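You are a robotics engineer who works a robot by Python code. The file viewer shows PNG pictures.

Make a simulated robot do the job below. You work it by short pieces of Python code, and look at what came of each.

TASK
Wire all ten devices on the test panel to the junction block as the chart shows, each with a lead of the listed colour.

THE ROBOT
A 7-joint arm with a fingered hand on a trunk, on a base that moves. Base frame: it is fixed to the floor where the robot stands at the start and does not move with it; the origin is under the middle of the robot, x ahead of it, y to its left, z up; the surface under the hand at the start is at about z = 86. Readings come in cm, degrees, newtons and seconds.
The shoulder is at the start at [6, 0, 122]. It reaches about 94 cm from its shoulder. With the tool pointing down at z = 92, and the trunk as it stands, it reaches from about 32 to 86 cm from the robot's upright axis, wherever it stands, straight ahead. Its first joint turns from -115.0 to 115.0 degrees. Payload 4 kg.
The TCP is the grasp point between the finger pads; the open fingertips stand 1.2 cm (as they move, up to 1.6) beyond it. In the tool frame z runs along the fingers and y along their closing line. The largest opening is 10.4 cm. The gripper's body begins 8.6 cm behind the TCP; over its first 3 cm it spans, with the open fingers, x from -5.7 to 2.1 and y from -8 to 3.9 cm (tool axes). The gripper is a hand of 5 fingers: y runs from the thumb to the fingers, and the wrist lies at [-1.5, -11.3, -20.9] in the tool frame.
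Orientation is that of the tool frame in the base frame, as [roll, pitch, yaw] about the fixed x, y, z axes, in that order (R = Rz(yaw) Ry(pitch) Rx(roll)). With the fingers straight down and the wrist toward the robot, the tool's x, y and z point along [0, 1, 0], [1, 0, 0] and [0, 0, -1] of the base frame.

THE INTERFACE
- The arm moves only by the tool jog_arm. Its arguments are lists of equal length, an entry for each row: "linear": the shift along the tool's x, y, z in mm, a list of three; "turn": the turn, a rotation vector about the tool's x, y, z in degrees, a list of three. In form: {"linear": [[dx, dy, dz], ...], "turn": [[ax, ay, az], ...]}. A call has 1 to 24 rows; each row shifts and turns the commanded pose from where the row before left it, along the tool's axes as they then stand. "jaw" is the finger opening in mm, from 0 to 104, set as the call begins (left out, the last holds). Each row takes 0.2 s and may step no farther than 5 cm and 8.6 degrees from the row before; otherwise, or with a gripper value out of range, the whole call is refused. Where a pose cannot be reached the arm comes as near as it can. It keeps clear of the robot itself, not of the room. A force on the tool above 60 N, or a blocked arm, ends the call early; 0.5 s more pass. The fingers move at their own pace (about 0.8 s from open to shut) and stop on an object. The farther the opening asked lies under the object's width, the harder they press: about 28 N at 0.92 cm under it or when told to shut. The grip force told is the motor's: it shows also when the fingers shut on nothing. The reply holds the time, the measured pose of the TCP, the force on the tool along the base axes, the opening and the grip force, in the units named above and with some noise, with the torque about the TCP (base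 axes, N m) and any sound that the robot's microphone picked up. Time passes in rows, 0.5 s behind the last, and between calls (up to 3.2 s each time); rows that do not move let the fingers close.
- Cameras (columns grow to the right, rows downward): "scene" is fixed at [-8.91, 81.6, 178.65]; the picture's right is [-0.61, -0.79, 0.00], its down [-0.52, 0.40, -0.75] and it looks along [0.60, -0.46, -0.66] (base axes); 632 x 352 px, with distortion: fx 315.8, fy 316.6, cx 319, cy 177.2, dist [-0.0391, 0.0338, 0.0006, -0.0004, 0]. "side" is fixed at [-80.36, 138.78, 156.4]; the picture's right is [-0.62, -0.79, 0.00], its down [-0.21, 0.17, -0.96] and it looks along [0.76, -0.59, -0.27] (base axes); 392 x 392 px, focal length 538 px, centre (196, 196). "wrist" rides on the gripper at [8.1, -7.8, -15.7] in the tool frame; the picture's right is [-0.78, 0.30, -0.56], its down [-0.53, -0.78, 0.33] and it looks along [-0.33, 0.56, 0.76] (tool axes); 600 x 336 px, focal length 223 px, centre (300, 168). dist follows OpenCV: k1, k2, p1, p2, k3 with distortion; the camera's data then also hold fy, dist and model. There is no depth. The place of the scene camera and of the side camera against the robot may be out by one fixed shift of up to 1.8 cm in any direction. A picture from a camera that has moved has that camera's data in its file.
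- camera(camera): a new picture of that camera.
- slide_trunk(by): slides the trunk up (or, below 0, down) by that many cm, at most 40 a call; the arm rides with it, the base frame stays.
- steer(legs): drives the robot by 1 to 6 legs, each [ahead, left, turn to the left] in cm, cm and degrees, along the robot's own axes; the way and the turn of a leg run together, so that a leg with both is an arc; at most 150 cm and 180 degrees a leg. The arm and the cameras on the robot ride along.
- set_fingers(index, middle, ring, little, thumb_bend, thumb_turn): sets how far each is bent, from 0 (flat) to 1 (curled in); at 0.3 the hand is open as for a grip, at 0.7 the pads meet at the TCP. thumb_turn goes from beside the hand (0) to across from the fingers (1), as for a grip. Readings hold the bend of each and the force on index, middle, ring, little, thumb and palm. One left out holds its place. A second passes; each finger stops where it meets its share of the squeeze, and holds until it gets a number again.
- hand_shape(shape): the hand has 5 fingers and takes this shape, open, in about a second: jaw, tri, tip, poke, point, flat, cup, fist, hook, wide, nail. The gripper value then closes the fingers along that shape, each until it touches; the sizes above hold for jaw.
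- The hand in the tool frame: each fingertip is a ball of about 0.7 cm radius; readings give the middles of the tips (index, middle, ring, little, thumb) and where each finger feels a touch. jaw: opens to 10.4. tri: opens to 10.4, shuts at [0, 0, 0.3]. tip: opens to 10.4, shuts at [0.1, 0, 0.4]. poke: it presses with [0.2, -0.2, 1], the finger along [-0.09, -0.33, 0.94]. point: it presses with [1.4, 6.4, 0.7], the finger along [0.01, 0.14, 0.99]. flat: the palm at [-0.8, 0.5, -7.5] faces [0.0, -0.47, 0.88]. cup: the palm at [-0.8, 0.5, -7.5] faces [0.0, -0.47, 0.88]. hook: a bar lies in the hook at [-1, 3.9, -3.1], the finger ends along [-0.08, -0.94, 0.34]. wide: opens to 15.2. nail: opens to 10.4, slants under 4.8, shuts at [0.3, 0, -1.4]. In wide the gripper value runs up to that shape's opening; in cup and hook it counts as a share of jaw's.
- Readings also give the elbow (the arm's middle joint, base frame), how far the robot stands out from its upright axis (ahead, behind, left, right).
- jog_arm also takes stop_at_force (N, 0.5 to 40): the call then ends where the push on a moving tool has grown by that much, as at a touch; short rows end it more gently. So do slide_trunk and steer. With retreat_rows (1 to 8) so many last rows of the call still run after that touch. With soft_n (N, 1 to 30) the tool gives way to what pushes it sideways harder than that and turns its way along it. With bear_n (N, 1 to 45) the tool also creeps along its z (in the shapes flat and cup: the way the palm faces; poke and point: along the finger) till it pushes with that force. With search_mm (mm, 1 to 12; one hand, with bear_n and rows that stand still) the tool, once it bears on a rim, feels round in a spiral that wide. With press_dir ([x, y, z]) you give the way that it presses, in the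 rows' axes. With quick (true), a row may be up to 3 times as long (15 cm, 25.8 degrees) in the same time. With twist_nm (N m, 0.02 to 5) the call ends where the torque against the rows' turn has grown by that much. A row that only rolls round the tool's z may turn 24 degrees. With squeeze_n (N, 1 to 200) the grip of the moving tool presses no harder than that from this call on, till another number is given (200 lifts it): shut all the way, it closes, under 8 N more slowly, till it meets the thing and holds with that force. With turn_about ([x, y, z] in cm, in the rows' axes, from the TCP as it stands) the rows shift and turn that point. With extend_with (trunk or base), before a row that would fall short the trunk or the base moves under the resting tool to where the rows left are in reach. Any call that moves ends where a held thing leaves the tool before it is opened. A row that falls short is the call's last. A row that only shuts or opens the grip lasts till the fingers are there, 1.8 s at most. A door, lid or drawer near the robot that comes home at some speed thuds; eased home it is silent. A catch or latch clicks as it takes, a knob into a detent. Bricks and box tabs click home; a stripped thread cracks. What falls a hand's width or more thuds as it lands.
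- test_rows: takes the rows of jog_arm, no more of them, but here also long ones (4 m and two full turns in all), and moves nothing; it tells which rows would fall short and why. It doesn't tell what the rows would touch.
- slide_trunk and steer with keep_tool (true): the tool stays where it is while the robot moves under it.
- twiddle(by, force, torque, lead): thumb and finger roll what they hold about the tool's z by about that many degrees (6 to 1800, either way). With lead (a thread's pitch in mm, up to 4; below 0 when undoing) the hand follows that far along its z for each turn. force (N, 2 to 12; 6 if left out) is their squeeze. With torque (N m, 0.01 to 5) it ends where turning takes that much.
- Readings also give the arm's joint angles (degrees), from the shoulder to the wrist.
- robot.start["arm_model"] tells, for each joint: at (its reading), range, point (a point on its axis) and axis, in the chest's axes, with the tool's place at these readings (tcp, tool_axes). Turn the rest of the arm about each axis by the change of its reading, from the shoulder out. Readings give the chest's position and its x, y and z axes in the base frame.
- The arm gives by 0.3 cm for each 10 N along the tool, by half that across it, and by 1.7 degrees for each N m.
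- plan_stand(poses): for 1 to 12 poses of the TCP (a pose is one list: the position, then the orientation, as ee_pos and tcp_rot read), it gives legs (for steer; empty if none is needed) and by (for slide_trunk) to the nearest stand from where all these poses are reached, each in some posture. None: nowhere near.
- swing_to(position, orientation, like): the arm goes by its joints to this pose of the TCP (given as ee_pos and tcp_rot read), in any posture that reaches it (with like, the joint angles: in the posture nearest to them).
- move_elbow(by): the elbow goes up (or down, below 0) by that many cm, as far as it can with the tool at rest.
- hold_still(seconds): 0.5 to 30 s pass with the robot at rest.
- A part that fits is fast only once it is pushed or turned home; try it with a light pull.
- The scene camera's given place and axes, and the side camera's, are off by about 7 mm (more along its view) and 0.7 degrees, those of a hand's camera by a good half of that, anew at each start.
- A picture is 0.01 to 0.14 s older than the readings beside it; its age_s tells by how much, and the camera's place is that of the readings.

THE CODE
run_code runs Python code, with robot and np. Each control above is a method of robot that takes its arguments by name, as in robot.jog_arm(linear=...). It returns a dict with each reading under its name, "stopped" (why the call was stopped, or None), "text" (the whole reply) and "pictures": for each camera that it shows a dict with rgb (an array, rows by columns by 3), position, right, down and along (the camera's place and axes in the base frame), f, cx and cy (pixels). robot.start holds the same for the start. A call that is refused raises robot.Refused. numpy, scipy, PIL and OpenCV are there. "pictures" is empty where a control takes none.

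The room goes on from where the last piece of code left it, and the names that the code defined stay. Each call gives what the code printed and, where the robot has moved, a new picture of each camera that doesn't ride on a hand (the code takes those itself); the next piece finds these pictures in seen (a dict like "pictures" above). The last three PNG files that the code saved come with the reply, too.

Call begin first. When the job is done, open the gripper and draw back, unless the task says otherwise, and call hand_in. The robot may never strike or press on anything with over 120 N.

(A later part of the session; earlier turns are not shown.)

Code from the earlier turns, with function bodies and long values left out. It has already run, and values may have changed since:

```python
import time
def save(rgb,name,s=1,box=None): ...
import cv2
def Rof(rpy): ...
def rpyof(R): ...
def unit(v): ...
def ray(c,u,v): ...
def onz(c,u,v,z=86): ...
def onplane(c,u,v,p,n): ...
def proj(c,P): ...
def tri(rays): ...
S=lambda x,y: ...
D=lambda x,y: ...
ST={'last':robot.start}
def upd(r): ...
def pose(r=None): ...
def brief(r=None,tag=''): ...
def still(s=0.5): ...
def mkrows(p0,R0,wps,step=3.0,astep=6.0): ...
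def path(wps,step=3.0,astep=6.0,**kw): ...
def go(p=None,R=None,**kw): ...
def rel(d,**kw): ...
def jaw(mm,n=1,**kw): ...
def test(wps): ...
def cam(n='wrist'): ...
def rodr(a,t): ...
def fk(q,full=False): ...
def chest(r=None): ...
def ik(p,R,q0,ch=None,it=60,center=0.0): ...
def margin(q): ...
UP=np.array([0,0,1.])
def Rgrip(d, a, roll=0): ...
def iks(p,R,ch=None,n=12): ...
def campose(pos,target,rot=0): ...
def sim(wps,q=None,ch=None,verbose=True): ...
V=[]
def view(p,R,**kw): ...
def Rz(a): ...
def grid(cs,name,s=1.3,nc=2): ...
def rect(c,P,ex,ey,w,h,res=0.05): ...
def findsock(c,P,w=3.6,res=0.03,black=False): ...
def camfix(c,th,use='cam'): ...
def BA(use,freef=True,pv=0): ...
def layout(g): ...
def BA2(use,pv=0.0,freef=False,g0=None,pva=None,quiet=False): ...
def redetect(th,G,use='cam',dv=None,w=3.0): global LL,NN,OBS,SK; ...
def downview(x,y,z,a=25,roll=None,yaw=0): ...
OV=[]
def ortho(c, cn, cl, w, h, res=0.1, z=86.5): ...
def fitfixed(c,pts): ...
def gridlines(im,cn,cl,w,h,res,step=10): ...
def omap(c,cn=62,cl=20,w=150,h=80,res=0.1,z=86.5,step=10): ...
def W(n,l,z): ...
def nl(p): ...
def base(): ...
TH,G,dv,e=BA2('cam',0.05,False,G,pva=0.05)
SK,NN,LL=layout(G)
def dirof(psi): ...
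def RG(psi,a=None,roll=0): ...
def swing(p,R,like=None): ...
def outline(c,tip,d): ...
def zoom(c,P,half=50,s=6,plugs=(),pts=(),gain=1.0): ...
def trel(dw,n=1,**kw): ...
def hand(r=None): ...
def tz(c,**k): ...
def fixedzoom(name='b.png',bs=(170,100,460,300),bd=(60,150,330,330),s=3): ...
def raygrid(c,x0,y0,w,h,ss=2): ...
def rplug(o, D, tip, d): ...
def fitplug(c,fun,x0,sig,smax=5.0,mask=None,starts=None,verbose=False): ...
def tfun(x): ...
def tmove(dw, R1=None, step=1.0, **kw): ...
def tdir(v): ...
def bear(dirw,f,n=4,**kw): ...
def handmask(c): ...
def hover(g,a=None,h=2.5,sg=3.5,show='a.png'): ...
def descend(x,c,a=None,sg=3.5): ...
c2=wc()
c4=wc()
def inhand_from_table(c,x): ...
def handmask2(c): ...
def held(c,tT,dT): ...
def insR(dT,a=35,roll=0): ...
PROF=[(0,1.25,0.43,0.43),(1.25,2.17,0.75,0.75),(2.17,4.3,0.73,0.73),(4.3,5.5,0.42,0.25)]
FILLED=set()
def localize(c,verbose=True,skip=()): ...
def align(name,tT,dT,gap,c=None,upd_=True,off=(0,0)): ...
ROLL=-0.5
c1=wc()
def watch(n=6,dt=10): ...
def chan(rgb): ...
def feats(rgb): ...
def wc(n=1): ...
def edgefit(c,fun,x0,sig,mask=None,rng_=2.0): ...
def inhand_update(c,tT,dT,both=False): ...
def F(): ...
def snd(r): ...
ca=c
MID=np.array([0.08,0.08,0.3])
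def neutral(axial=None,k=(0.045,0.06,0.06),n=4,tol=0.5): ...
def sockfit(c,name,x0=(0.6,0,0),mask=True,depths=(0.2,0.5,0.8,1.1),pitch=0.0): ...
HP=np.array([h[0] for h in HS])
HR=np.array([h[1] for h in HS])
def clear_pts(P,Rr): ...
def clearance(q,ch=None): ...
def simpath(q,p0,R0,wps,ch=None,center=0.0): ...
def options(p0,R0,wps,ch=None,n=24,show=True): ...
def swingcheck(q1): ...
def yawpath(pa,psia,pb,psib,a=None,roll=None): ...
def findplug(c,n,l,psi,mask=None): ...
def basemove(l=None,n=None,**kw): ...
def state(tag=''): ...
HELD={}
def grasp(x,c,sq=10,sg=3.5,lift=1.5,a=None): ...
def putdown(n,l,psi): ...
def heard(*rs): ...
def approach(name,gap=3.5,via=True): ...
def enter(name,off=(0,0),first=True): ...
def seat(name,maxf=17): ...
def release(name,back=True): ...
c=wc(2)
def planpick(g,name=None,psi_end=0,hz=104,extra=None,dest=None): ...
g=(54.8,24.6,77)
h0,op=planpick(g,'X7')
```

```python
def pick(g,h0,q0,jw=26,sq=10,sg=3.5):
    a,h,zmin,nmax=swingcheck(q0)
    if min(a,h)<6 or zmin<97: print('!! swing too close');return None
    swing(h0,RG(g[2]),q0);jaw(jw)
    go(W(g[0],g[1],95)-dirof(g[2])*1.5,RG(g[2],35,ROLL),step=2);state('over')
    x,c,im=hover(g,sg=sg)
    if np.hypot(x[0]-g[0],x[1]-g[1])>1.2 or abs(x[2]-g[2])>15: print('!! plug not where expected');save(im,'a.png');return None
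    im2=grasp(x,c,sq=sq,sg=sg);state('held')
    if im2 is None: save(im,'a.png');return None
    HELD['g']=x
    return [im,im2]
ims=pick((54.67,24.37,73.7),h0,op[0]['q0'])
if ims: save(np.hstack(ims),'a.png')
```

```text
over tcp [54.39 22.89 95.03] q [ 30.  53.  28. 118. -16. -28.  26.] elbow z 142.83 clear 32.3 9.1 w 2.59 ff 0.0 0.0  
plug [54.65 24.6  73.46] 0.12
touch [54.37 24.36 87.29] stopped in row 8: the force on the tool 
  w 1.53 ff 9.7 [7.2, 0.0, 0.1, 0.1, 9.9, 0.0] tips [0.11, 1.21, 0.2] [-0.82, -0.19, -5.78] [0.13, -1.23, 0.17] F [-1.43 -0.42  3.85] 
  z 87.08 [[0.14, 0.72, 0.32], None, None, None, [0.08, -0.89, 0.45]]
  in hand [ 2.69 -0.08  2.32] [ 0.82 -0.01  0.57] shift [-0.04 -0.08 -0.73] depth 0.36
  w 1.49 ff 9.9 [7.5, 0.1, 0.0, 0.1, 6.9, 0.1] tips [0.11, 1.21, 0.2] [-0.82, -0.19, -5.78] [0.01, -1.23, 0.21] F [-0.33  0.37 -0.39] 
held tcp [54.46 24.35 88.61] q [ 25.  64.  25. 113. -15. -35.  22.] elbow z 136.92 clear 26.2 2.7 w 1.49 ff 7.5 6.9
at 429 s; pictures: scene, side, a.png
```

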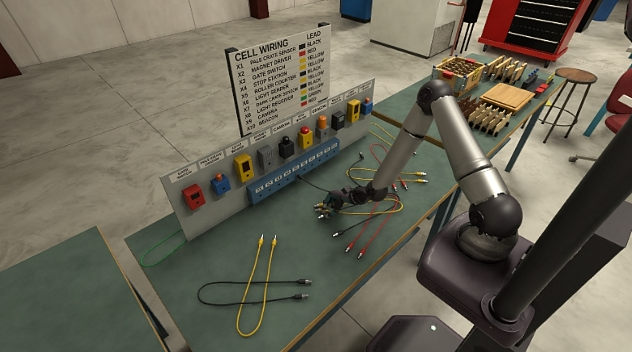

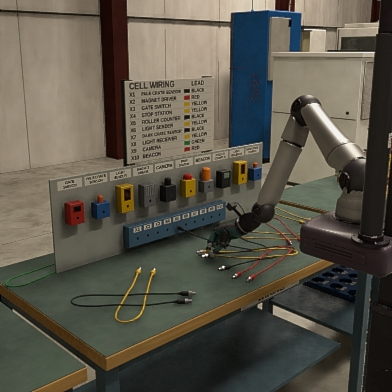

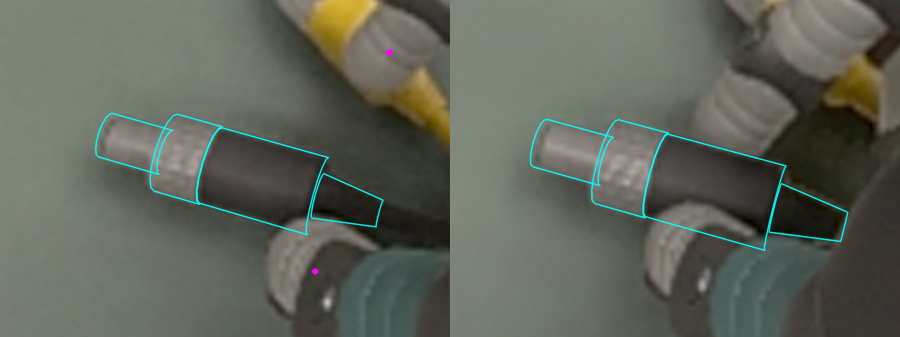

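```python
def carry(name,psi_end=0,z=None,via=None):
    g=HELD['g'];p=pose()[0];q=nl(p);dest=SK[name]-NN*11+UP*4
    z=z or max(96,dest[2]-4)
    mid=W(min(q[0],62),q[1],z)
    r=go(mid,RG(g[2],35,ROLL),step=1.5)
    if via is None: wp=yawpath(mid,g[2],dest,psi_end)
    else: wp=yawpath(mid,g[2],via[0],via[1])+yawpath(via[0],via[1],dest,psi_end)
    for w in wp:
        r=path([w],step=1.5,astep=4);state(' carry')
        if r['stopped'] or np.linalg.norm(pose()[0]-w[0])>1 or r['elbow'][2]<112: return False
    return True
ok=carry('X7')
if ok:
    im0=approach('X7')
    ok,ims=enter('X7');save(np.hstack([im0]+ims),'a.png');print(ok)
```

```text
carry tcp [60.15 17.49 95.95] q [  8.  49.  14. 112.  35. -36.  23.] elbow z 144.59 clear 33.5 10.0 w 1.5 ff 7.3 6.8  
 carry tcp [66.22 10.22 95.54] q [  0.  57.  10.  91.  87. -47.   3.] elbow z 141.03 clear 27.9 9.7 w 1.5 ff 7.2 6.7  
pre tcp [69.96 10.34 91.92] q [  0.  65.  10.  80.  89. -47.  -1.] elbow z 136.27 clear 23.5 6.2 w 1.49 ff 7.3 7.0  
 loc [('X6', 0.92), ('stop', 0.92), ('X7', 0.91), ('X8', 0.92), ('X9', 0.92), ('X10', 0.96)] shift [-0.16  0.01 -0.07] res 0.3
 tip-socket [-3.65  0.25 -0.08] dir [-0.64 -0.04] inhand [-0.08 -0.15  0.46] -13.49
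 loc [('X6', 0.92), ('stop', 0.9), ('X7', 0.91), ('X8', 0.94), ('X9', 0.96), ('X10', 0.96)] shift [-0.03 -0.06 -0.02] res 0.3
 tip-socket [-1.27 -0.02 -0.  ] dir [-0.08 -0.09] inhand 0 0
 loc [('X6', 0.92), ('stop', 0.91), ('X7', 0.88), ('X8', 0.93), ('X9', 0.95), ('X10', 0.94)] shift [-0.08  0.05 -0.03] res 1.1
 tip-socket [-0.44 -0.04 -0.07] dir [-0.11 -0.2 ] inhand 0 0
 entered: tip [ 0.38 -0.03  0.09] F [-2.83 -0.18  0.22] 
  w 1.3 ff 9.5 [7.2, 0.0, 0.1, 0.1, 7.3, 0.0] tips [0.09, 1.17, 0.43] [-0.82, -0.21, -5.91] [0.0, -1.19, 0.17] F [-2.83 -0.18  0.22] 
True
at 447 s; pictures: scene, side, a.png
```

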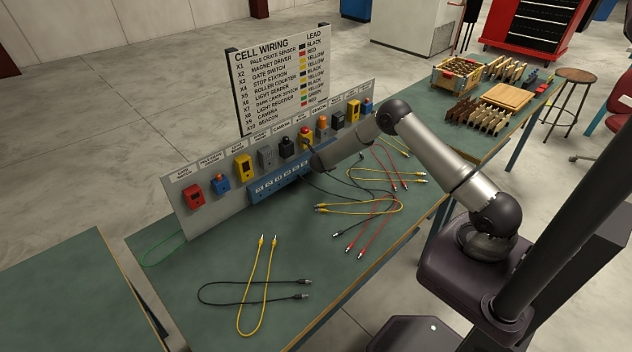

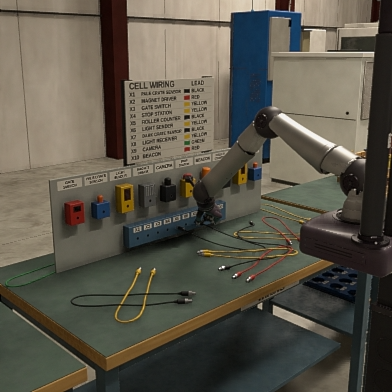

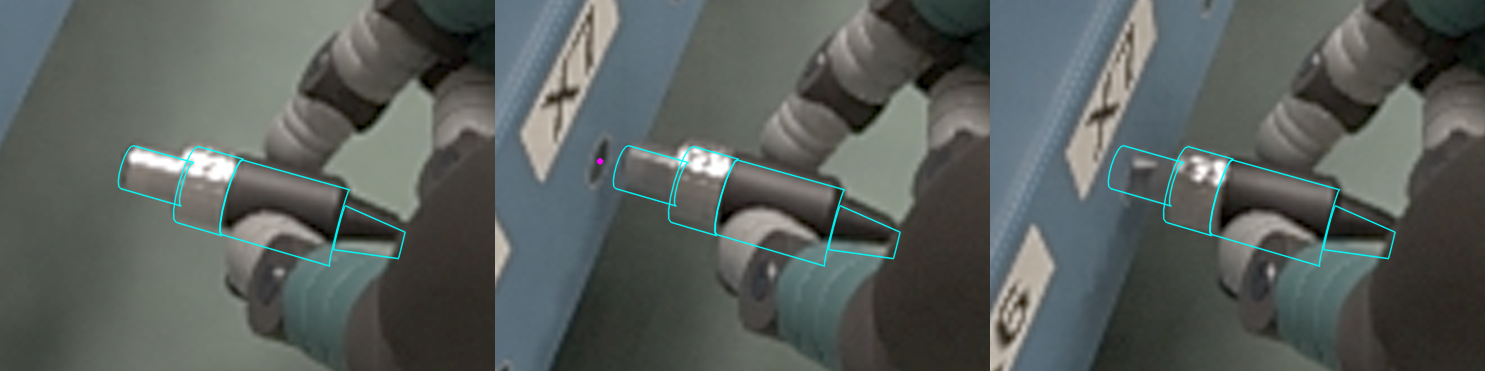

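```python
ok=seat('X7');print(ok);state()
c=localize(wc(2),False);im1=tz(c,gain=1.6,half=55,s=4.5)
if ok: save(np.hstack([im1,release('X7')]),'a.png')
else: save(im1,'a.png')
```

```text
push [0.32 0.04 0.15] [-4.08 -0.59  0.2 ]  17.9 19.2 
    push [0.38 0.11 0.03] [-7.36 -0.26  0.4 ]  18.0 20.1 
    push [0.41 0.09 0.03] [-10.27  -0.17   0.7 ]  17.8 20.4 
    rock [ 0.51 -0.01 -0.05] [-12.71   0.58   2.1 ]  19.0 21.3 
    rock [ 0.53 -0.01 -0.03] [-15.22   0.54   2.6 ]  19.9 21.9 
    rock [ 0.56  0.13 -0.15] [-16.97   0.21   2.8 ]  19.8 22.3 
    rock [0.77 0.03 0.21] [-15.19   0.83   4.8 ]  20.1 23.8 
False
 tcp [74.65 10.04 92.12] q [  2.  70.  12.  68.  93. -48. -11.] elbow z 133.79 clear 20.4 2.4 w 1.1 ff 20.9 20.2
at 454 s; pictures: scene, side, a.png
```

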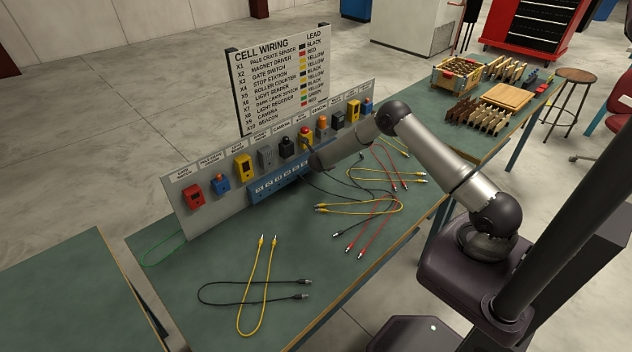

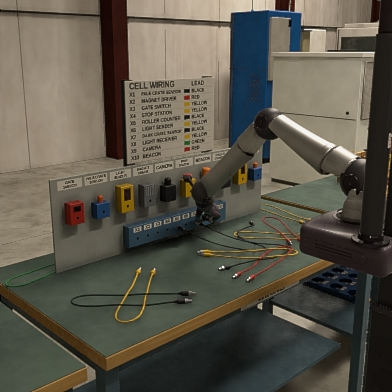

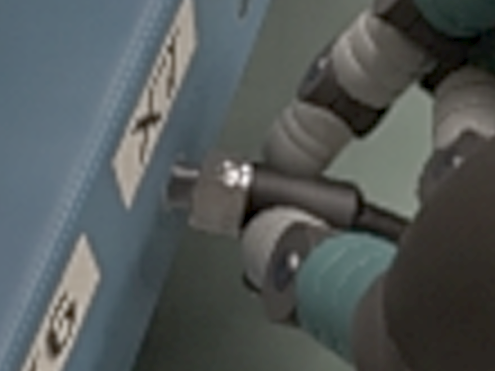

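```python
def stepF(dw,**kw):
    R0=pose()[1];r=upd(robot.jog_arm(linear=[(R0.T@np.array(dw,float)*10).tolist()]+[[0,0,0]]*3,turn=[[0,0,0]]*4,**kw))
    return r,nl(np.array(r.get('mean force',r['wrist_force'])))
def regrip(name,sq=16):
    jaw(22,2);still();c=localize(wc(2),False,skip=(name,));xs,fun=sockfit(c,name)
    p,R=c['tool'];tgt=SK[name]+NN*(xs[0]-3.55)-UP*0.08;R0i=RG(0,35,0)
    print(' regrip',xs,'move',nl(tgt-R0i@MID-p))
    tmove(tgt-R0i@MID-p,R0i@R.T,step=0.5);jaw(0,4,squeeze_n=sq);hand()
def seat(name,maxf=18,sq=24):
    r,f_=stepF([0,0,0],jaw=0,squeeze_n=sq if ST['last']['finger_force']>7.5 else 200)
    pA=pose()[0];snap=False;extra=0
    for i in range(22):
        lat=f_[1:]-np.array([0,-0.2]);m=np.linalg.norm(lat)
        push=0.2 if (m<1.0 and -f_[0]<maxf) else (0.0 if m>1.6 or -f_[0]>=maxf else 0.1)
        cor=np.clip(lat*0.09,-0.25,0.25)
        ff=0.3*push if -f_[0]>3 else 0
        r,f_=stepF(NN*push+LL*cor[0]+UP*(cor[1]+ff));adv=nl(pose()[0]-pA)
        print('   ',push,adv,f_,heard(r),r['finger forces'][0],r['finger forces'][4],r['stopped'] or '')
        if 'snap' in heard(r) or 'click' in heard(r): snap=True
        if snap:
            extra+=1
            if (extra>1 and -f_[0]>12) or extra>3: break
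        if r['stopped'] or adv[0]>1.3 or abs(f_[2])>4.5 or -f_[0]>maxf+3: break
        if -f_[0]>=maxf and m<0.6: break
    trel(NN*f_[0]*0.045+UP*f_[0]*0.01,1)
    return snap
regrip('X7');ok=seat('X7');print(ok);state()
c=localize(wc(2),False);im1=tz(c,gain=1.6,half=55,s=4.5)
if ok: save(np.hstack([im1,release('X7')]),'a.png')
else: save(im1,'a.png')
```

```text
regrip [0.68 0.01 4.  ] move [-0.58  0.4  -0.35]
  w 1.33 ff 15.9 [13.7, 0.0, 0.0, 0.0, 13.6, 0.1] tips [0.0, 1.52, 0.43] [-0.88, -0.32, -5.5] [-0.02, -0.89, 0.25] F [-0.34 -0.18  0.14] 
    0.2 [ 0.04 -0.   -0.04] [-3.94 -0.13 -0.14]  21.5 22.2 
    0.2 [ 0.02 -0.    0.15] [-6.    0.02 -0.32]  22.2 22.8 
    0.2 [ 0.17 -0.03  0.02] [-9.41 -0.04 -0.11]  21.8 23.5 
    0.2 [ 0.2  -0.02  0.04] [-12.47  -0.51  -0.34]  22.2 23.0 
    0.2 [ 0.34 -0.11  0.06] [-16.81   0.41  -0.84]  21.7 23.5 
    0.2 [0.31 0.06 0.14] [-17.43   0.28  -0.63]  21.8 22.8 
    0.2 [ 0.63 -0.12  0.21] [-18.47  -0.04  -1.1 ]  21.7 22.7 
False
 tcp [74.52 10.26 91.62] q [  2.  70.  12.  68.  92. -48. -10.] elbow z 133.55 clear 20.4 2.7 w 1.12 ff 21.9 21.9
at 470 s; pictures: scene, side, a.png
```

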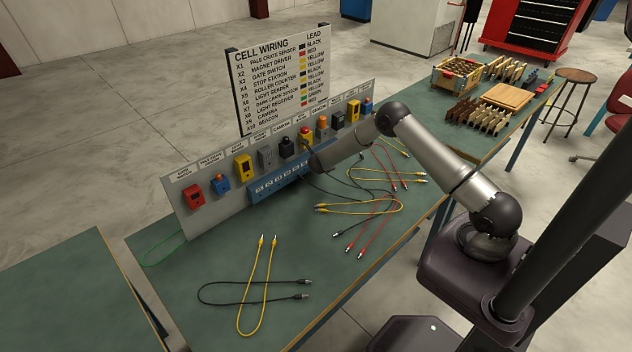

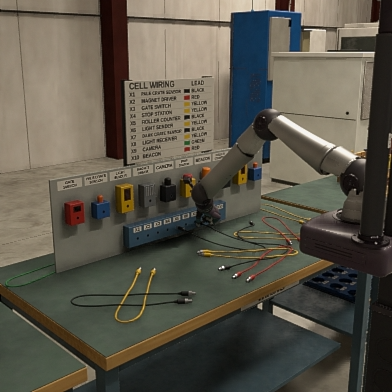

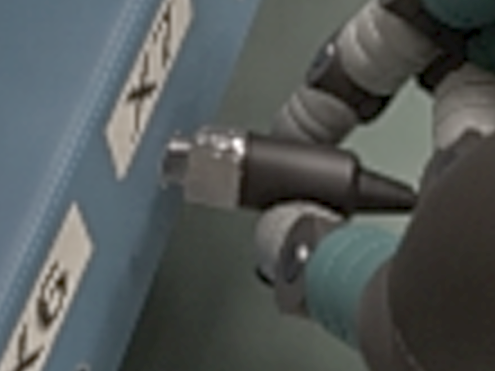

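```python
cst=c
ims=[]
for cc,g in [(camfix(V[9],TH),(62.07,49.6,-48)),(camfix(V[10],TH),(62.07,49.6,-48)),(OV[0],(62.07,49.6,-48))]:
    x,f=findplug(cc,*g);tip,d=tfun(x);v=unit(tip-d*2-cc['position']);s=unit(np.cross(d,v))
    im=rect(cc,tip-d*3.0,-d,s,8,3,0.0125)
    for k in np.arange(-1,7.1,0.5): cv2.line(im,(int((k+1)/0.0125),0),(int((k+1)/0.0125),14 if k%1==0 else 7),(255,255,255),1)
    for a,b,r1,r2 in PROF:
        for sg in(1,-1): cv2.line(im,(int((a+1)/0.0125),int(120+sg*r1/0.0125)),(int((b+1)/0.0125),int(120+sg*r2/0.0125)),(0,255,255),1)
    ims.append(im);print(x,v@d)
save(np.vstack(ims),'a.png',1.4)
print(ST['last']['ft_torque'])
```

```text
[ 62.05  49.67 -44.74] 0.17609655986193973
[ 61.99  49.65 -51.91] 0.4078434358651799
[ 62.07  49.74 -42.81] -0.30203480302861474
[0.02, 0.02, -0.03]
at 470 s; pictures: a.png
```

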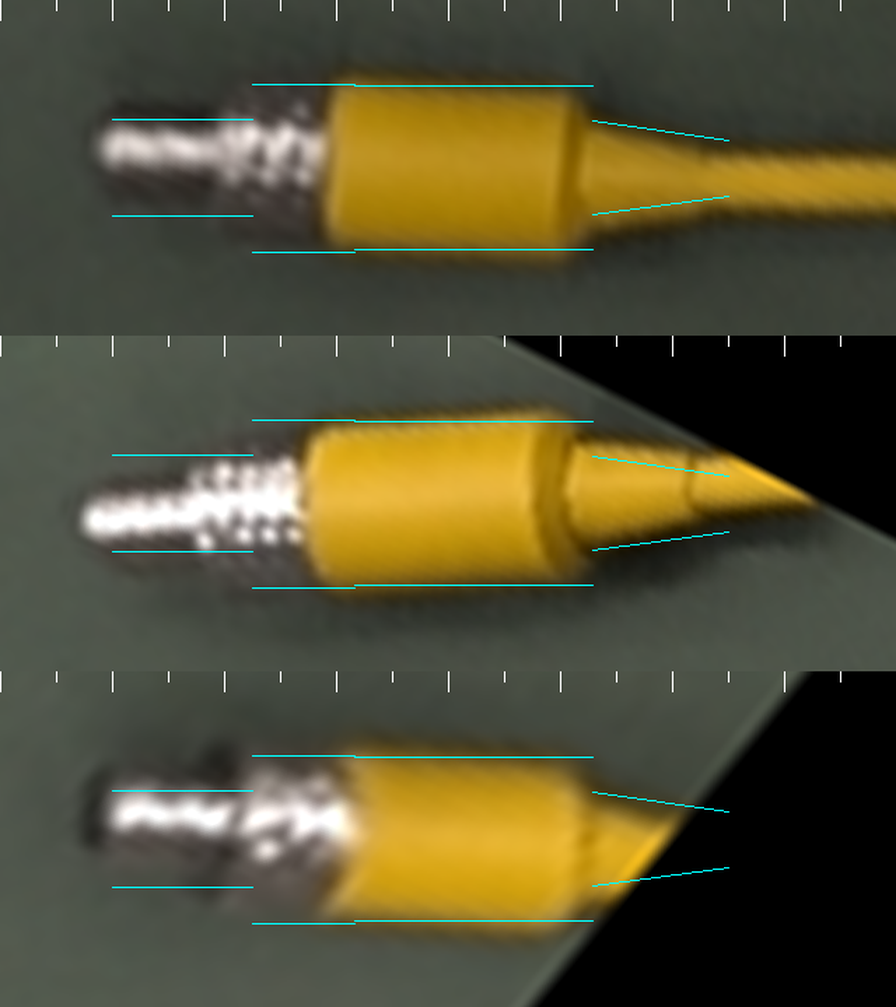

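```python
PROF=[(0.05,1.22,0.45,0.45),(1.22,2.15,0.76,0.76),(2.15,4.25,0.75,0.75),(4.25,5.4,0.48,0.30)]
EDG=[(0.2,1.1,0.45,0.45,1.0),(1.35,2.05,0.76,0.76,1.0),(2.3,3.2,0.75,0.75,1.0),(3.2,4.1,0.75,0.75,1.0),(4.45,5.25,0.45,0.32,1.2)]
def edgefit(c,fun,x0,sig,mask=None,rng_=2.0):
    f=c['rgb'].astype(np.float32)+15
    Fm=np.dstack([np.log(f.mean(2)),np.log(f[...,1]/f[...,0])*1.5,np.log(f[...,1]/f[...,2])*2.0])
    Fm=cv2.GaussianBlur(Fm,(0,0),0.4)
    t=np.linspace(0,1,10);th=np.linspace(-1.0,1.0,10)
    x0=np.array(x0,float);sig=np.array(sig,float)
    tip,d=fun(x0);v=unit(tip-d*2-c['position']);s=unit(np.cross(d,v));u=np.cross(s,d)
    u=u*np.sign(-u@v)   # toward the camera
    Lc=[];Nn=[];wt=[]
    for a,b,r1,r2,w in EDG:
        for sg in(1,-1): Lc.append(np.c_[a+(b-a)*t,sg*(r1+(r2-r1)*t),0*t]);Nn.append([0,1,0]);wt.append(w)
    Lc.append(np.c_[2.15+0*t,0.75*np.sin(th),0.75*np.cos(th)]);Nn.append([1,0,0]);wt.append(1.5)
    Lc.append(np.c_[4.25+0*t,0.74*np.sin(th*1.2),0.74*np.cos(th*1.2)]);Nn.append([1,0,0]);wt.append(0.7)
    Lc=np.array(Lc);Nn=np.array(Nn,float);wt=np.array(wt)
    px=np.linalg.norm(tip-c['position'])/223*(v@c['along'])
    def pts(X,off):
        out=[]
        for x in X:
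            tip,d=fun(x);s=unit(np.cross(d,v));uu=np.cross(s,d);uu*=np.sign(-uu@v)
            out.append(tip+(Lc+Nn[:,None]*off)@np.array([-d,s,uu]))
        return np.array(out)
    ok=np.ones(Lc.shape[:2],bool)
    uv=proj(c,pts([x0],0).reshape(-1,3)).astype(int)
    ok&=((uv[:,0]>2)&(uv[:,0]<597)&(uv[:,1]>2)&(uv[:,1]<333)).reshape(ok.shape)
    if mask is not None: ok&=~mask[uv[:,1].clip(0,335),uv[:,0].clip(0,599)].reshape(ok.shape)
    def score(X):
        o=[]
        for sg in(1,-1):
            uv=(proj(c,pts(X,sg*px*0.8).reshape(-1,3))-0.5).astype(np.float32).reshape(len(X),-1,2)
            o.append(cv2.remap(Fm,uv[...,0],uv[...,1],cv2.INTER_LINEAR,borderMode=cv2.BORDER_REPLICATE).reshape(len(X),Lc.shape[0],-1,3))
        g=((o[0]-o[1])*ok[None,...,None]).sum(2)/np.maximum(ok.sum(1),1)[None,:,None]
        m=np.linalg.norm(g,axis=2)
        return -(wt*ok.mean(1)*np.log(1+m/0.08)).sum(1)+0.15*(((X-x0)/(sig*rng_))**2).sum(1)
    x=x0.copy()
    for it,sc_ in enumerate((1,1,0.3)):
        X=np.array([x+[a*sig[0]*sc_,0,0] for a in np.linspace(-3,3,25)]);x=X[np.argmin(score(X))]
        X=np.array([x+[0,a*sig[1]*sc_,b*sig[2]*sc_] for a in np.linspace(-3,3,15) for b in np.linspace(-3,3,15)]);S_=score(X);x=X[np.argmin(S_)]
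    return x,S_.min()
def strip(c,tip,d,gain=1.6,res=0.02):
    v=unit(tip-d*2-c['position']);s=unit(np.cross(d,v))
    im=rect(c,tip-d*3.0,-d,-s,8,3,res);im=(255*(im/255.)**(1/gain)).astype(np.uint8);h=1.5/res
    for a,b,r1,r2 in PROF:
        for sg in(1,-1): cv2.line(im,(int((a+1)/res),int(h+sg*r1/res)),(int((b+1)/res),int(h+sg*r2/res)),(0,255,255),1)
    for k in(0.05,2.15,4.25): cv2.line(im,(int((k+1)/res),0),(int((k+1)/res),20),(0,255,255),1)
    return im
ims=[];t0=time.time()
for cc,g in [(camfix(V[9],TH),(62.07,49.6,-48)),(camfix(V[10],TH),(62.07,49.6,-48)),(OV[0],(62.07,49.6,-48))]:
    x,f=findplug(cc,*g);print(x);ims.append(strip(cc,*tfun(x)))
for cc in (c1,c2,c4):
    t_,d_,xx,f=inhand_update(cc,np.array([2.6,-0.1,2.3]),unit([0.82,0,0.57]));print(t_,d_,xx);ims.append(strip(cc,*held(cc,t_,d_)))
for cc,nm in ((cst,'X7'),(ca,'X5')):
    xs,fun=sockfit(cc,nm,x0=(0.6,0,3),depths=(0.6,));print(xs);ims.append(strip(cc,*fun(xs)))
ims.append(strip(cst,SK['X7']+NN*0.65,NN))
print(time.time()-t0);grid(ims,'a.png',1.25,3)
```

```text
[ 62.06  49.74 -45.51]
[ 61.93  49.67 -49.92]
[ 62.15  49.71 -42.2 ]
[ 2.7  -0.15  2.37] [ 0.82 -0.04  0.57] [ 0.13  0.02 -2.14]
[ 2.54 -0.13  2.26] [ 0.82 -0.03  0.57] [-0.08  0.03 -1.82]
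[ 2.56 -0.06  2.27] [ 0.82 -0.01  0.57] [-0.05  0.06 -0.64]
[ 0.67 -0.01  5.96]
[0.64 0.03 1.2 ]
6.221232652664185
at 470 s; pictures: a.png
```

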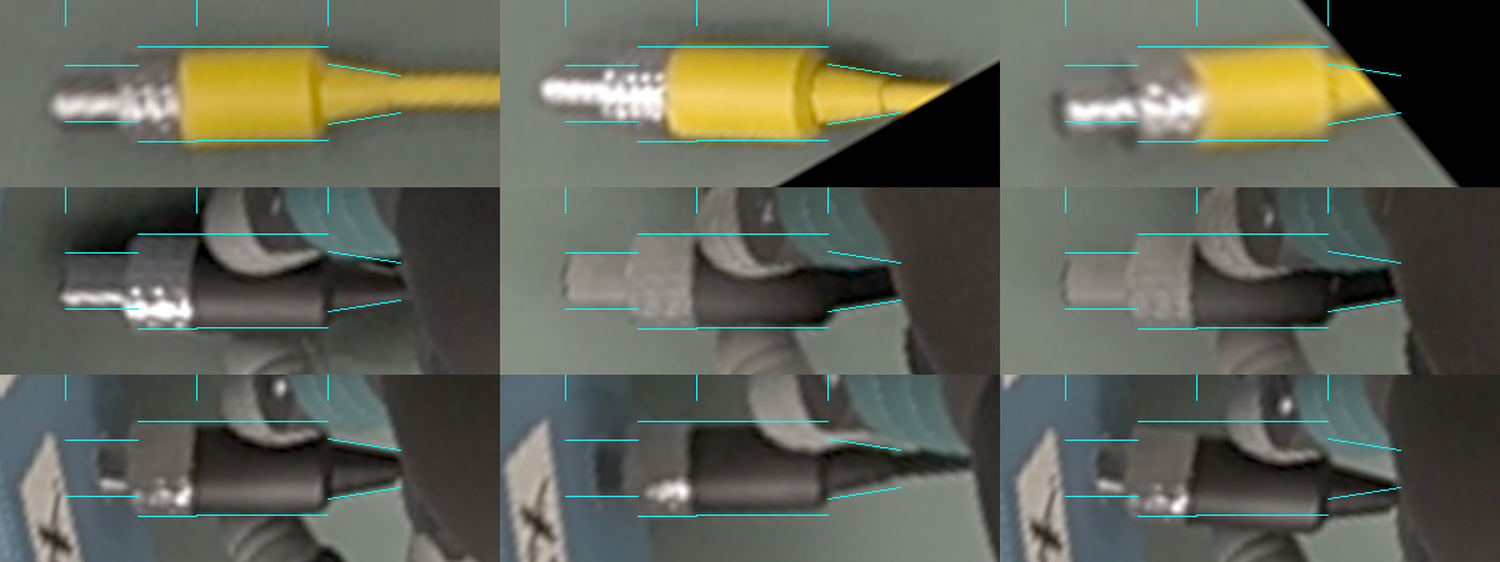

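```python
PROF=[(0.05,1.1,0.45,0.45),(1.1,2.12,0.74,0.74),(2.12,4.2,0.73,0.73),(4.2,5.4,0.48,0.30)]
EDG=[(0.2,1.0,0.45,0.45,0.7),(1.25,2.0,0.74,0.74,1.0),(2.3,3.2,0.73,0.73,1.0),(3.2,4.05,0.73,0.73,1.0),(4.4,5.25,0.45,0.32,1.3)]
def look(name,x0=(0.65,0,2),n=1):
    c=localize(wc(n),False,skip=(name,));xs,fun=sockfit(c,name,x0=x0,depths=(x0[0],))
    p,R=c['tool'];return c,xs,fun,nl(p+R@MID-SK[name])
ims=[];xs=np.array([0.67,0,5.])
r,f_=stepF([0,0,0],jaw=0,squeeze_n=20)
for i in range(6):
    c,xs,fun,pm=look('X7',xs);print(xs,'pinch',pm,'F',f_,ST['last']['ft_torque']);ims.append(strip(c,*fun(xs)))
    if abs(xs[2])<1.3: break
    r,f_=stepF(LL*np.clip(np.radians(xs[2])*2.6,-0.22,0.22)+NN*(f_[0]+4)*0.04+UP*np.clip(f_[2]*0.08,-0.1,0.1))
grid(ims,'a.png',1.2,3);hand()
```

```text
[0.67 0.02 6.29] pinch [-2.39 -0.06 -0.27] F [-4.23 -0.47  0.2 ] [0.01, -0.03, -0.04]
[0.67 0.02 5.9 ] pinch [-2.4   0.03 -0.21] F [-3.21 -2.16 -0.29] [0.02, -0.02, -0.09]
[0.67 0.02 4.23] pinch [-2.4   0.14 -0.22] F [-3.52 -4.04 -0.04] [-0.02, 0.01, -0.12]
[ 0.73 -0.    2.04] pinch [-2.39  0.27 -0.21] F [-4.28 -4.61  0.18] [-0.02, 0.03, -0.14]
[ 0.74 -0.01  2.04] pinch [-2.46  0.28 -0.24] F [-4.57 -5.21 -0.12] [0.04, -0.03, -0.21]
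[ 0.76 -0.    2.04] pinch [-2.45  0.29 -0.25] F [-4.37 -6.58 -0.12] [-0.01, -0.04, -0.22]
  w 1.24 ff 19.9 [21.4, 0.1, 0.0, 0.1, 14.7, 0.0] tips [0.27, 1.49, 0.41] [-0.75, -0.23, -5.92] [-0.24, -0.73, 0.12] F [-3.48 -7.09  0.18]
at 476 s; pictures: scene, side, a.png
```

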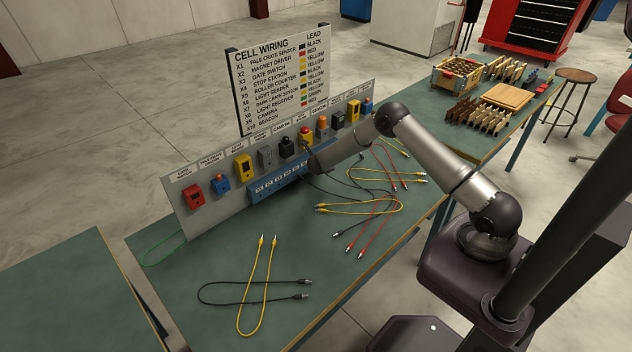

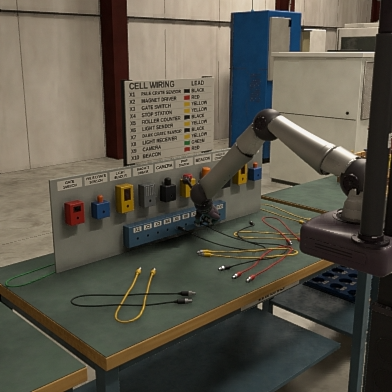

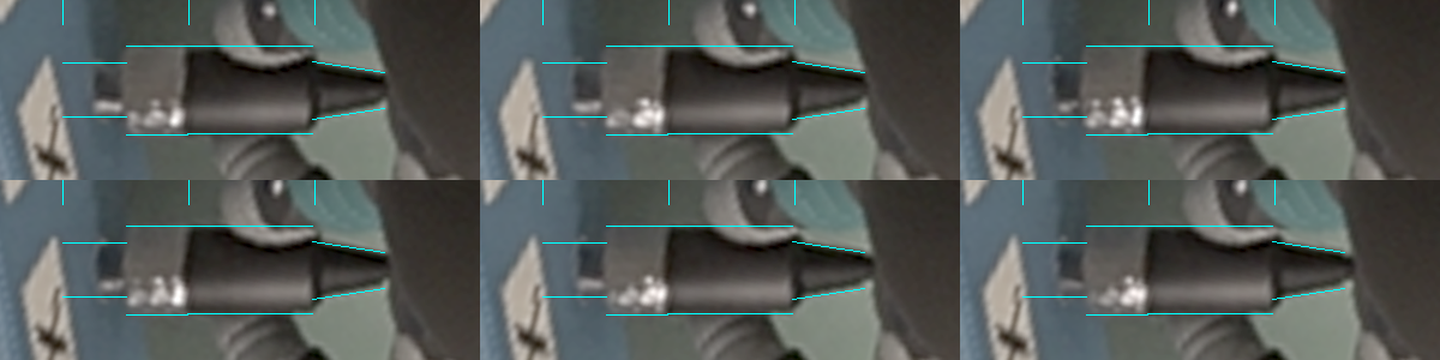

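```python
def stepR(dw,rot=None,**kw):
    # rot: world rotation vector in degrees about the TCP
    R0=pose()[1];t=[0,0,0] if rot is None else (R0.T@np.array(rot,float)).tolist()
    r=upd(robot.jog_arm(linear=[(R0.T@np.array(dw,float)*10).tolist()]+[[0,0,0]]*3,turn=[t]+[[0,0,0]]*3,**kw))
    return r,nl(np.array(r.get('mean force',r['wrist_force'])))
def seat(name,maxf=16,sq=24,xs=(0.5,0,0),nmax=14):
    r,f_=stepF([0,0,0],jaw=0,squeeze_n=sq if ST['last']['finger_force']>7.5 else 200)
    pA=pose()[0];snap=False;extra=0;xs=np.array(xs,float);ims=[]
    for i in range(nmax):
        c,xs,fun,pm=look(name,xs);ims.append(strip(c,*fun(xs)))
        lat=f_[1:];m=np.linalg.norm(lat)
        yaw=np.clip(xs[2],-3,3) if abs(xs[2])>1.2 and not snap else 0
        push=0.22 if (m<1.3 and -f_[0]<maxf and abs(xs[2])<3.5) else (0.0 if m>2.2 or -f_[0]>=maxf or abs(xs[2])>3.5 else 0.1)
        if snap: push=0.2
        cor=np.clip(lat*0.08,-0.2,0.2);ff=0.25*push if -f_[0]>3 else 0
        r,f_=stepR(NN*push+LL*(cor[0]+np.radians(yaw)*2.7)+UP*(cor[1]+ff),-UP*yaw);adv=nl(pose()[0]-pA)
        print('   seen',xs,'pinch',pm,'| push',push,adv,f_,heard(r),r['stopped'] or '')
        if 'snap' in heard(r) or 'click' in heard(r): snap=True;xs[0]=1.05
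        if snap:
            extra+=1
            if (extra>1 and -f_[0]>11) or extra>3: break
        if r['stopped'] or adv[0]>1.3 or abs(f_[2])>4.5 or -f_[0]>maxf+3 or pm[0]>-1.5: break
        if -f_[0]>=maxf and m<0.8 and abs(xs[2])<1.5: break
    trel(NN*f_[0]*0.045+UP*f_[0]*0.01,1)
    return snap,ims
tmove(-LL*0.45,Rz(-2))
regrip('X7');ok,ims=seat('X7',xs=(0.75,0,2));print(ok);state()
grid(ims,'b.png',0.9,4)
c=localize(wc(2),False);im1=tz(c,gain=1.6,half=55,s=4.5)
if ok: save(np.hstack([im1,release('X7')]),'a.png')
else: save(im1,'a.png')
```

```text
regrip [0.65 0.02 3.47] move [-0.4  -0.12  0.15]
  w 1.4 ff 16.1 [13.8, 0.0, 0.0, 0.1, 13.7, 0.0] tips [-0.07, 1.57, 0.42] [-0.93, -0.26, -5.47] [0.04, -0.85, 0.22] F [ 0.42 -0.15 -0.35] 
   seen [0.71 0.01 3.29] pinch [-2.58  0.25 -0.05] | push 0.22 [0.06 0.05 0.02] [-2.89 -0.83 -0.09]  
   seen [0.65 0.01 1.1 ] pinch [-2.48  0.33 -0.09] | push 0.22 [0.23 0.16 0.04] [-6.11 -0.69  0.3 ]  
   seen [ 0.65 -0.    1.49] pinch [-2.41  0.3  -0.11] | push 0.22 [0.24 0.05 0.13] [-8.63 -0.67  0.18]  
   seen [0.66 0.03 3.67] pinch [-2.34  0.24 -0.06] | push 0.0 [0.29 0.08 0.13] [-7.77 -0.83  0.  ]  
   seen [0.71 0.04 2.  ] pinch [-2.31  0.32 -0.04] | push 0.22 [0.25 0.22 0.08] [-11.39  -0.07  -0.15]  
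   seen [ 0.75  0.02 -0.57] pinch [-2.2   0.39 -0.08] | push 0.22 [0.61 0.22 0.08] [-11.25   0.19  -0.46] snap 
   seen [ 1.01  0.01 -1.47] pinch [-1.99  0.51  0.09] | push 0.2 [0.81 0.23 0.07] [-11.56   0.03  -0.41]  
True
 tcp [74.98 10.77 91.86] q [ -0.  73.  14.  60.  99. -57. -11.] elbow z 131.44 clear 18.5 0.9 w 1.25 ff 23.1 22.1  
 released; depth fit [ 1.14  0.03 -0.9 ]
at 495 s; pictures: scene, side, b.png, a.png
```

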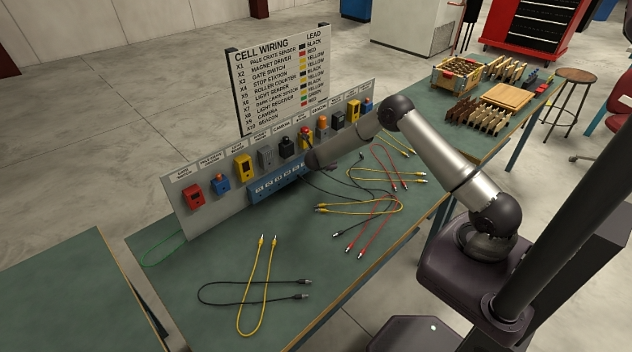

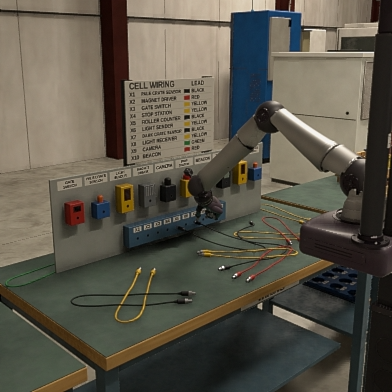

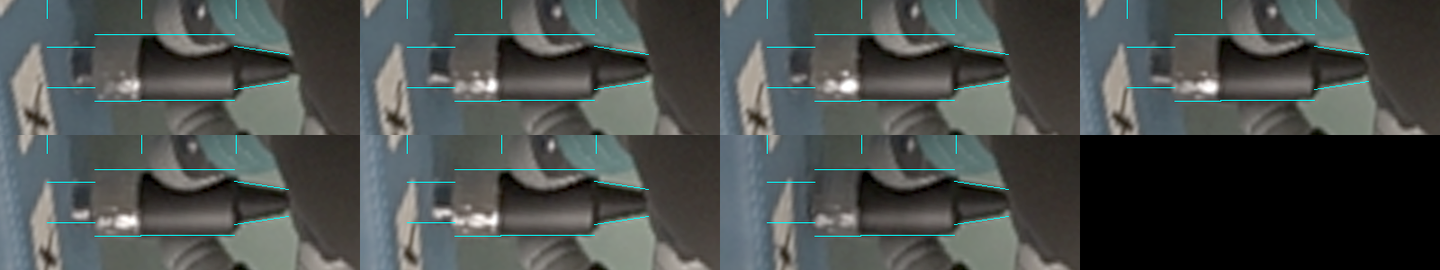

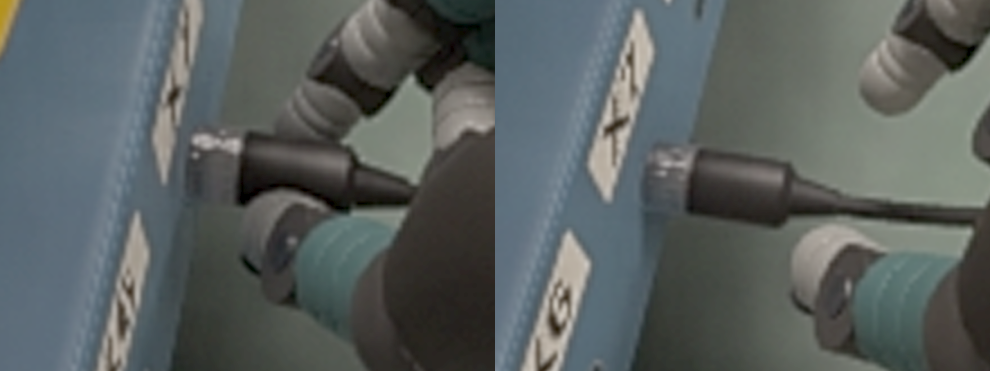

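```python
def seat(name,maxf=16,sq=24,xs=(0.45,0,0),nmax=14):
    r,f_=stepF([0,0,0],jaw=0,squeeze_n=sq if ST['last']['finger_force']>7.5 else 200)
    pA=pose()[0];snap=False;extra=0;xs=np.array(xs,float);ims=[]
    for i in range(nmax):
        c,xs,fun,pm=look(name,xs);ims.append(strip(c,*fun(xs)))
        p,R=c['tool'];cl=clear_pts((p+HP@R.T)[:2],HR[:2]).min()
        lat=f_[1:];m=np.linalg.norm(lat)
        push=0.24 if (m<1.3 and -f_[0]<maxf and abs(xs[2])<3.5) else (0.0 if m>2.2 or -f_[0]>=maxf or abs(xs[2])>3.5 else 0.1)
        yaw=np.clip(xs[2]+(1.0 if push>0.2 else 0),-3,3) if not snap else 0
        if abs(yaw)<0.8: yaw=0
        if cl<0.9 and yaw>0 and not snap: print('   camera near the panel');break
        if snap: push=0.2
        cor=np.clip(lat*0.08,-0.2,0.2);ff=0.25*push if -f_[0]>3 else 0
        r,f_=stepR(NN*push+LL*(cor[0]+np.radians(yaw)*2.7)+UP*(cor[1]+ff),-UP*yaw);adv=nl(pose()[0]-pA)
        print('   seen',xs,'pinch',pm,'| push',push,f_,heard(r),r['stopped'] or '')
        if 'snap' in heard(r) or 'click' in heard(r): snap=True;xs[0]=1.05
        if snap:
            extra+=1
            if (extra>1 and -f_[0]>11) or extra>3: break
        if r['stopped'] or adv[0]>1.3 or abs(f_[2])>4.5 or -f_[0]>maxf+3 or pm[0]>-1.5: break
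        if -f_[0]>=maxf and m<0.8 and abs(xs[2])<1.5: break
    trel(NN*f_[0]*0.045+UP*f_[0]*0.01,1)
    return snap,ims
def survey(n,l,z=122,w=50,h=44,res=0.05,name='a.png',dn=4,dl=2):
    p=nl(pose()[0])
    if p[2]<101 or p[0]>62: go(W(min(p[0],62),p[1],max(p[2],101)),step=2)
    go(*downview(n,l,z,25,30));still();c=wc(2);state('survey')
    save(omap(c,n+dn,l+dl,w,h,res,86.5,5),name);return c
c=survey(46,20)
for g in[(60.3,21,55),(57.7,22.5,37)]: print(findplug(c,*g,mask=handmask(c)))
```

```text
survey tcp [ 47.07  17.38 102.83] q [ 24.  25.  31. 125. 117. -25. -17.] elbow z 153.43 clear 44.3 16.1 w 2.54 ff 0.0 0.0  
(array([59.83, 20.89, 57.6 ]), np.float64(0.39663499243039535))
(array([57.35, 22.37, 39.88]), np.float64(0.4274078815857917))
at 499 s; pictures: scene, side, a.png
```

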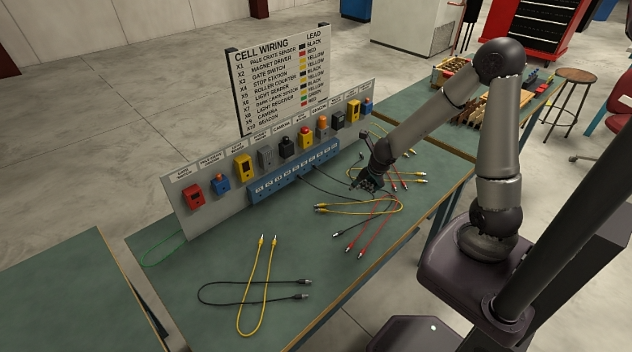

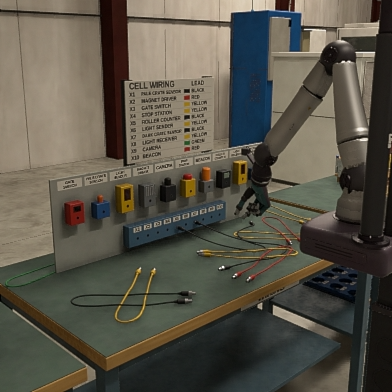

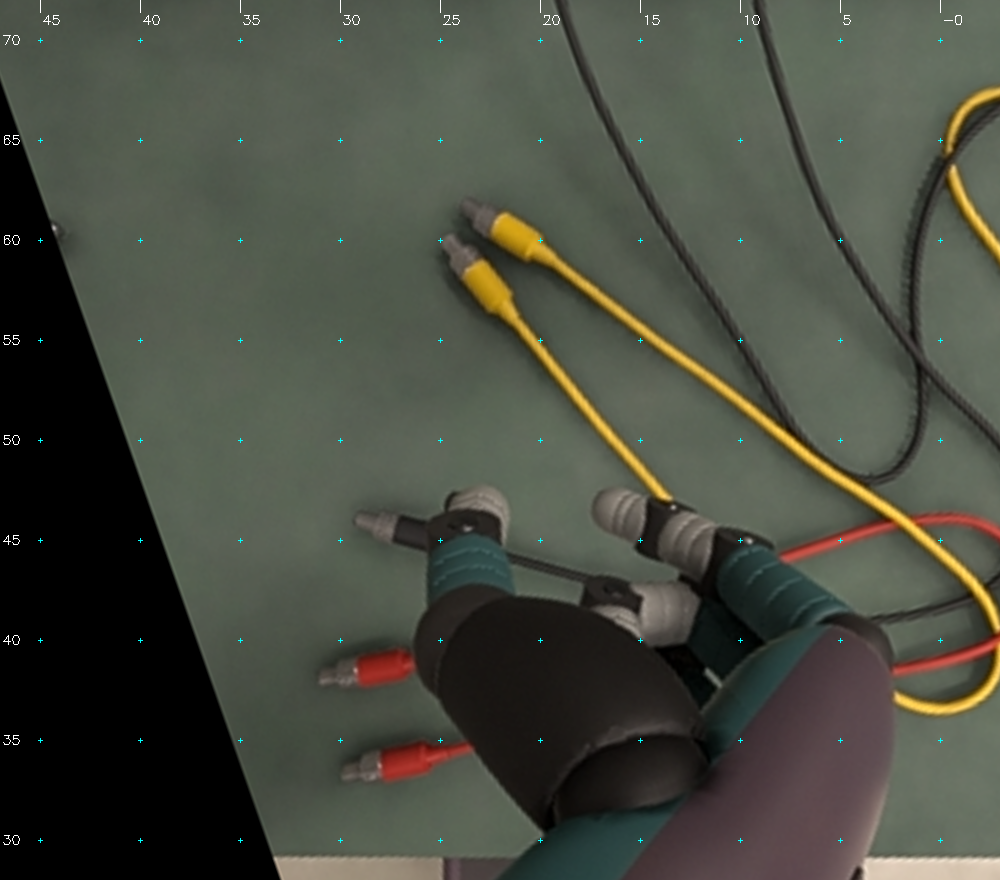

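```python
g=(57.45,22.45,39.5);h0,op=planpick(g,'X4')
ims=pick(g,h0,op[0]['q0'],jw=22)
if ims: save(np.hstack(ims),'a.png')
```

```text
[-25.  32. -17. 121.  36. -21.  38.] -> [-23.  74.  -9.  57. 125. -49. -19.] {'margin': 33.07, 'err': 0.0, 'arm': 20.61, 'hand': 1.2, 'elbow': 130.82, 'trav': 163.65, 'score': 56.84}
   [  7.  33.  21. 121.  51. -33.  10.] -> [ -8.  76.  22.  57.  95. -62. -13.] {'margin': 33.07, 'err': 0.0, 'arm': 19.52, 'hand': 1.2, 'elbow': 129.89, 'trav': 128.38, 'score': 56.8}
   [ 41.  56.  65. 121.  52. -60. -18.] -> [  6.  87.  58.  57.  62. -80. -16.] {'margin': 25.36, 'err': 0.0, 'arm': 18.72, 'hand': 1.22, 'elbow': 122.99, 'trav': 100.09, 'score': 41.5}
   [-42.  37. -36. 121.  13. -16.  68.] -> [-47. 100. -83.  57.  51.  48. 113.] {'margin': 33.07, 'err': 0.0, 'arm': 19.46, 'hand': 1.22, 'elbow': 115.06, 'trav': 148.03, 'score': 38.24}
 swing [ 41.1  15.8 102.3  56. ]
over tcp [56.27 21.38 95.11] q [-16.  48.  -7. 119.  26. -35.  47.] elbow z 145.06 clear 33.3 9.2 w 2.26 ff 0.0 0.1  
plug [57.4  22.55 38.19] 0.385
touch [57.5  22.37 87.25] stopped in row 8: the force on the tool 
  w 1.58 ff 10.1 [8.0, 0.0, 0.0, 0.1, 10.8, 0.0] tips [0.02, 1.17, 0.28] [-0.94, -0.2, -5.84] [0.13, -1.2, 0.19] F [-1.03  0.24  3.73] 
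  z 87.12 [[0.16, 0.65, 0.28], None, None, None, [-0.14, -0.95, 0.51]]
  in hand [ 2.77 -0.1   2.38] [ 0.82 -0.03  0.58] shift [ 0.28  0.08 -1.71] depth 0.36
  w 1.57 ff 9.4 [7.7, 0.1, 0.0, 0.1, 7.5, 0.0] tips [0.02, 1.17, 0.28] [-0.94, -0.2, -5.84] [0.13, -1.2, 0.19] F [-0.35  0.2  -0.08] 
held tcp [57.49 22.46 88.41] q [-16.  60.  -6. 112.  28. -40.  49.] elbow z 139.21 clear 27.0 2.7 w 1.57 ff 7.7 7.5
at 513 s; pictures: scene, side, a.png
```

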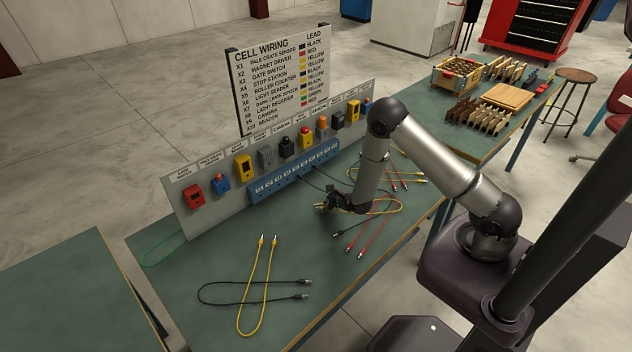

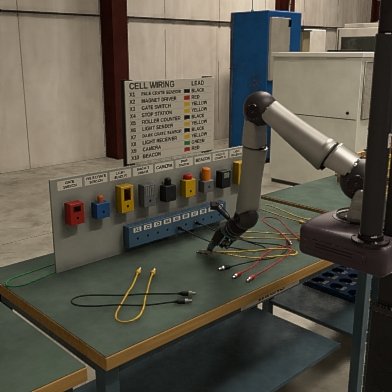

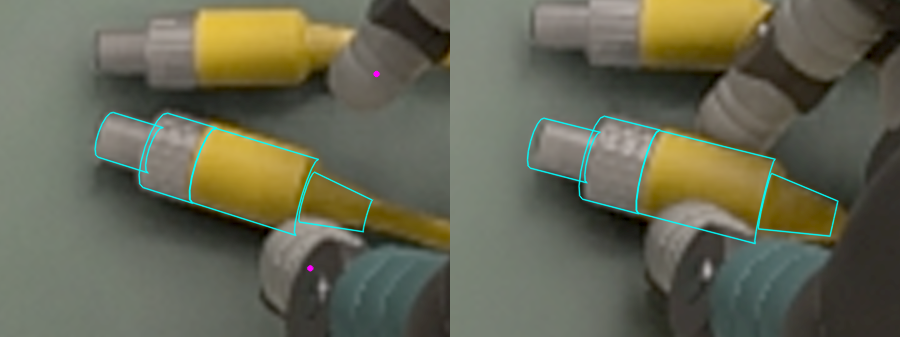

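```python
def plugin(name,docarry=True,**kw):
    if docarry and not carry(name,**kw): print('!! carry stopped');return False
    im0=approach(name)
    ok,ims=enter(name);ims=[im0]+ims
    if ok:
        ok,st=seat(name);grid(st,'b.png',0.75,5)
        if ok: ims.append(release(name))
        else: ims.append(tz(wc(2),gain=1.6,half=55,s=4.5))
    save(np.hstack(ims),'a.png',0.78);state('end');print('RESULT',name,ok)
    return ok
plugin('X4')
```

```text
carry tcp [66.09 24.19 95.61] q [-29.  60. -11.  83. 118. -44.  -4.] elbow z 139.48 clear 29.0 9.8 w 1.46 ff 5.0 4.3  
pre tcp [70.1  24.12 91.93] q [-26.  68. -10.  71. 120. -46.  -8.] elbow z 134.74 clear 24.5 6.2 w 1.5 ff 2.5 2.5  
 loc [('X2', 0.92), ('X3', 0.93), ('X4', 0.93), ('camera', 0.85), ('X6', 0.95)] shift [ 0.03  0.04 -0.03] res 0.3
 tip-socket [-3.6   0.21  0.04] dir [1.67 0.01] inhand [-0.03 -0.11 -1.5 ] -18.454
 loc [('X2', 0.82), ('X3', 0.94), ('X4', 0.92), ('camera', 0.86), ('X6', 0.97)] shift [0.02 0.08 0.17] res 4.0
 tip-socket [-1.11  0.02 -0.01] dir [-0.06 -0.18] inhand 0 0
 loc [('X3', 0.94), ('X4', 0.86), ('magnet', 0.76), ('camera', 0.86), ('X6', 0.95)] shift [ 0.02  0.1  -0.02] res 0.3
 tip-socket [-0.48 -0.09 -0.02] dir [-0.08 -0.26] inhand 0 0
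 entered: tip [ 0.03  0.05 -0.04] F [ 0.29 -0.09  0.33] stopped in row 1: the held thing left the tool; the commanded pose is now the measured one
  w 0.0 ff 9.9 [0.0, 0.1, 0.1, 0.0, 0.0, 0.1] tips [0.02, 0.47, 0.39] [-0.77, -0.33, -4.91] [-0.09, -0.45, 0.29] F [ 0.29 -0.09  0.33] 
end tcp [73.64 24.03 92.03] q [-23.  73.  -7.  59. 123. -52. -14.] elbow z 132.28 clear 21.2 3.0 w 0.0 ff 0.0 0.0  
RESULT X4 False
at 526 s; pictures: scene, side, a.png
```

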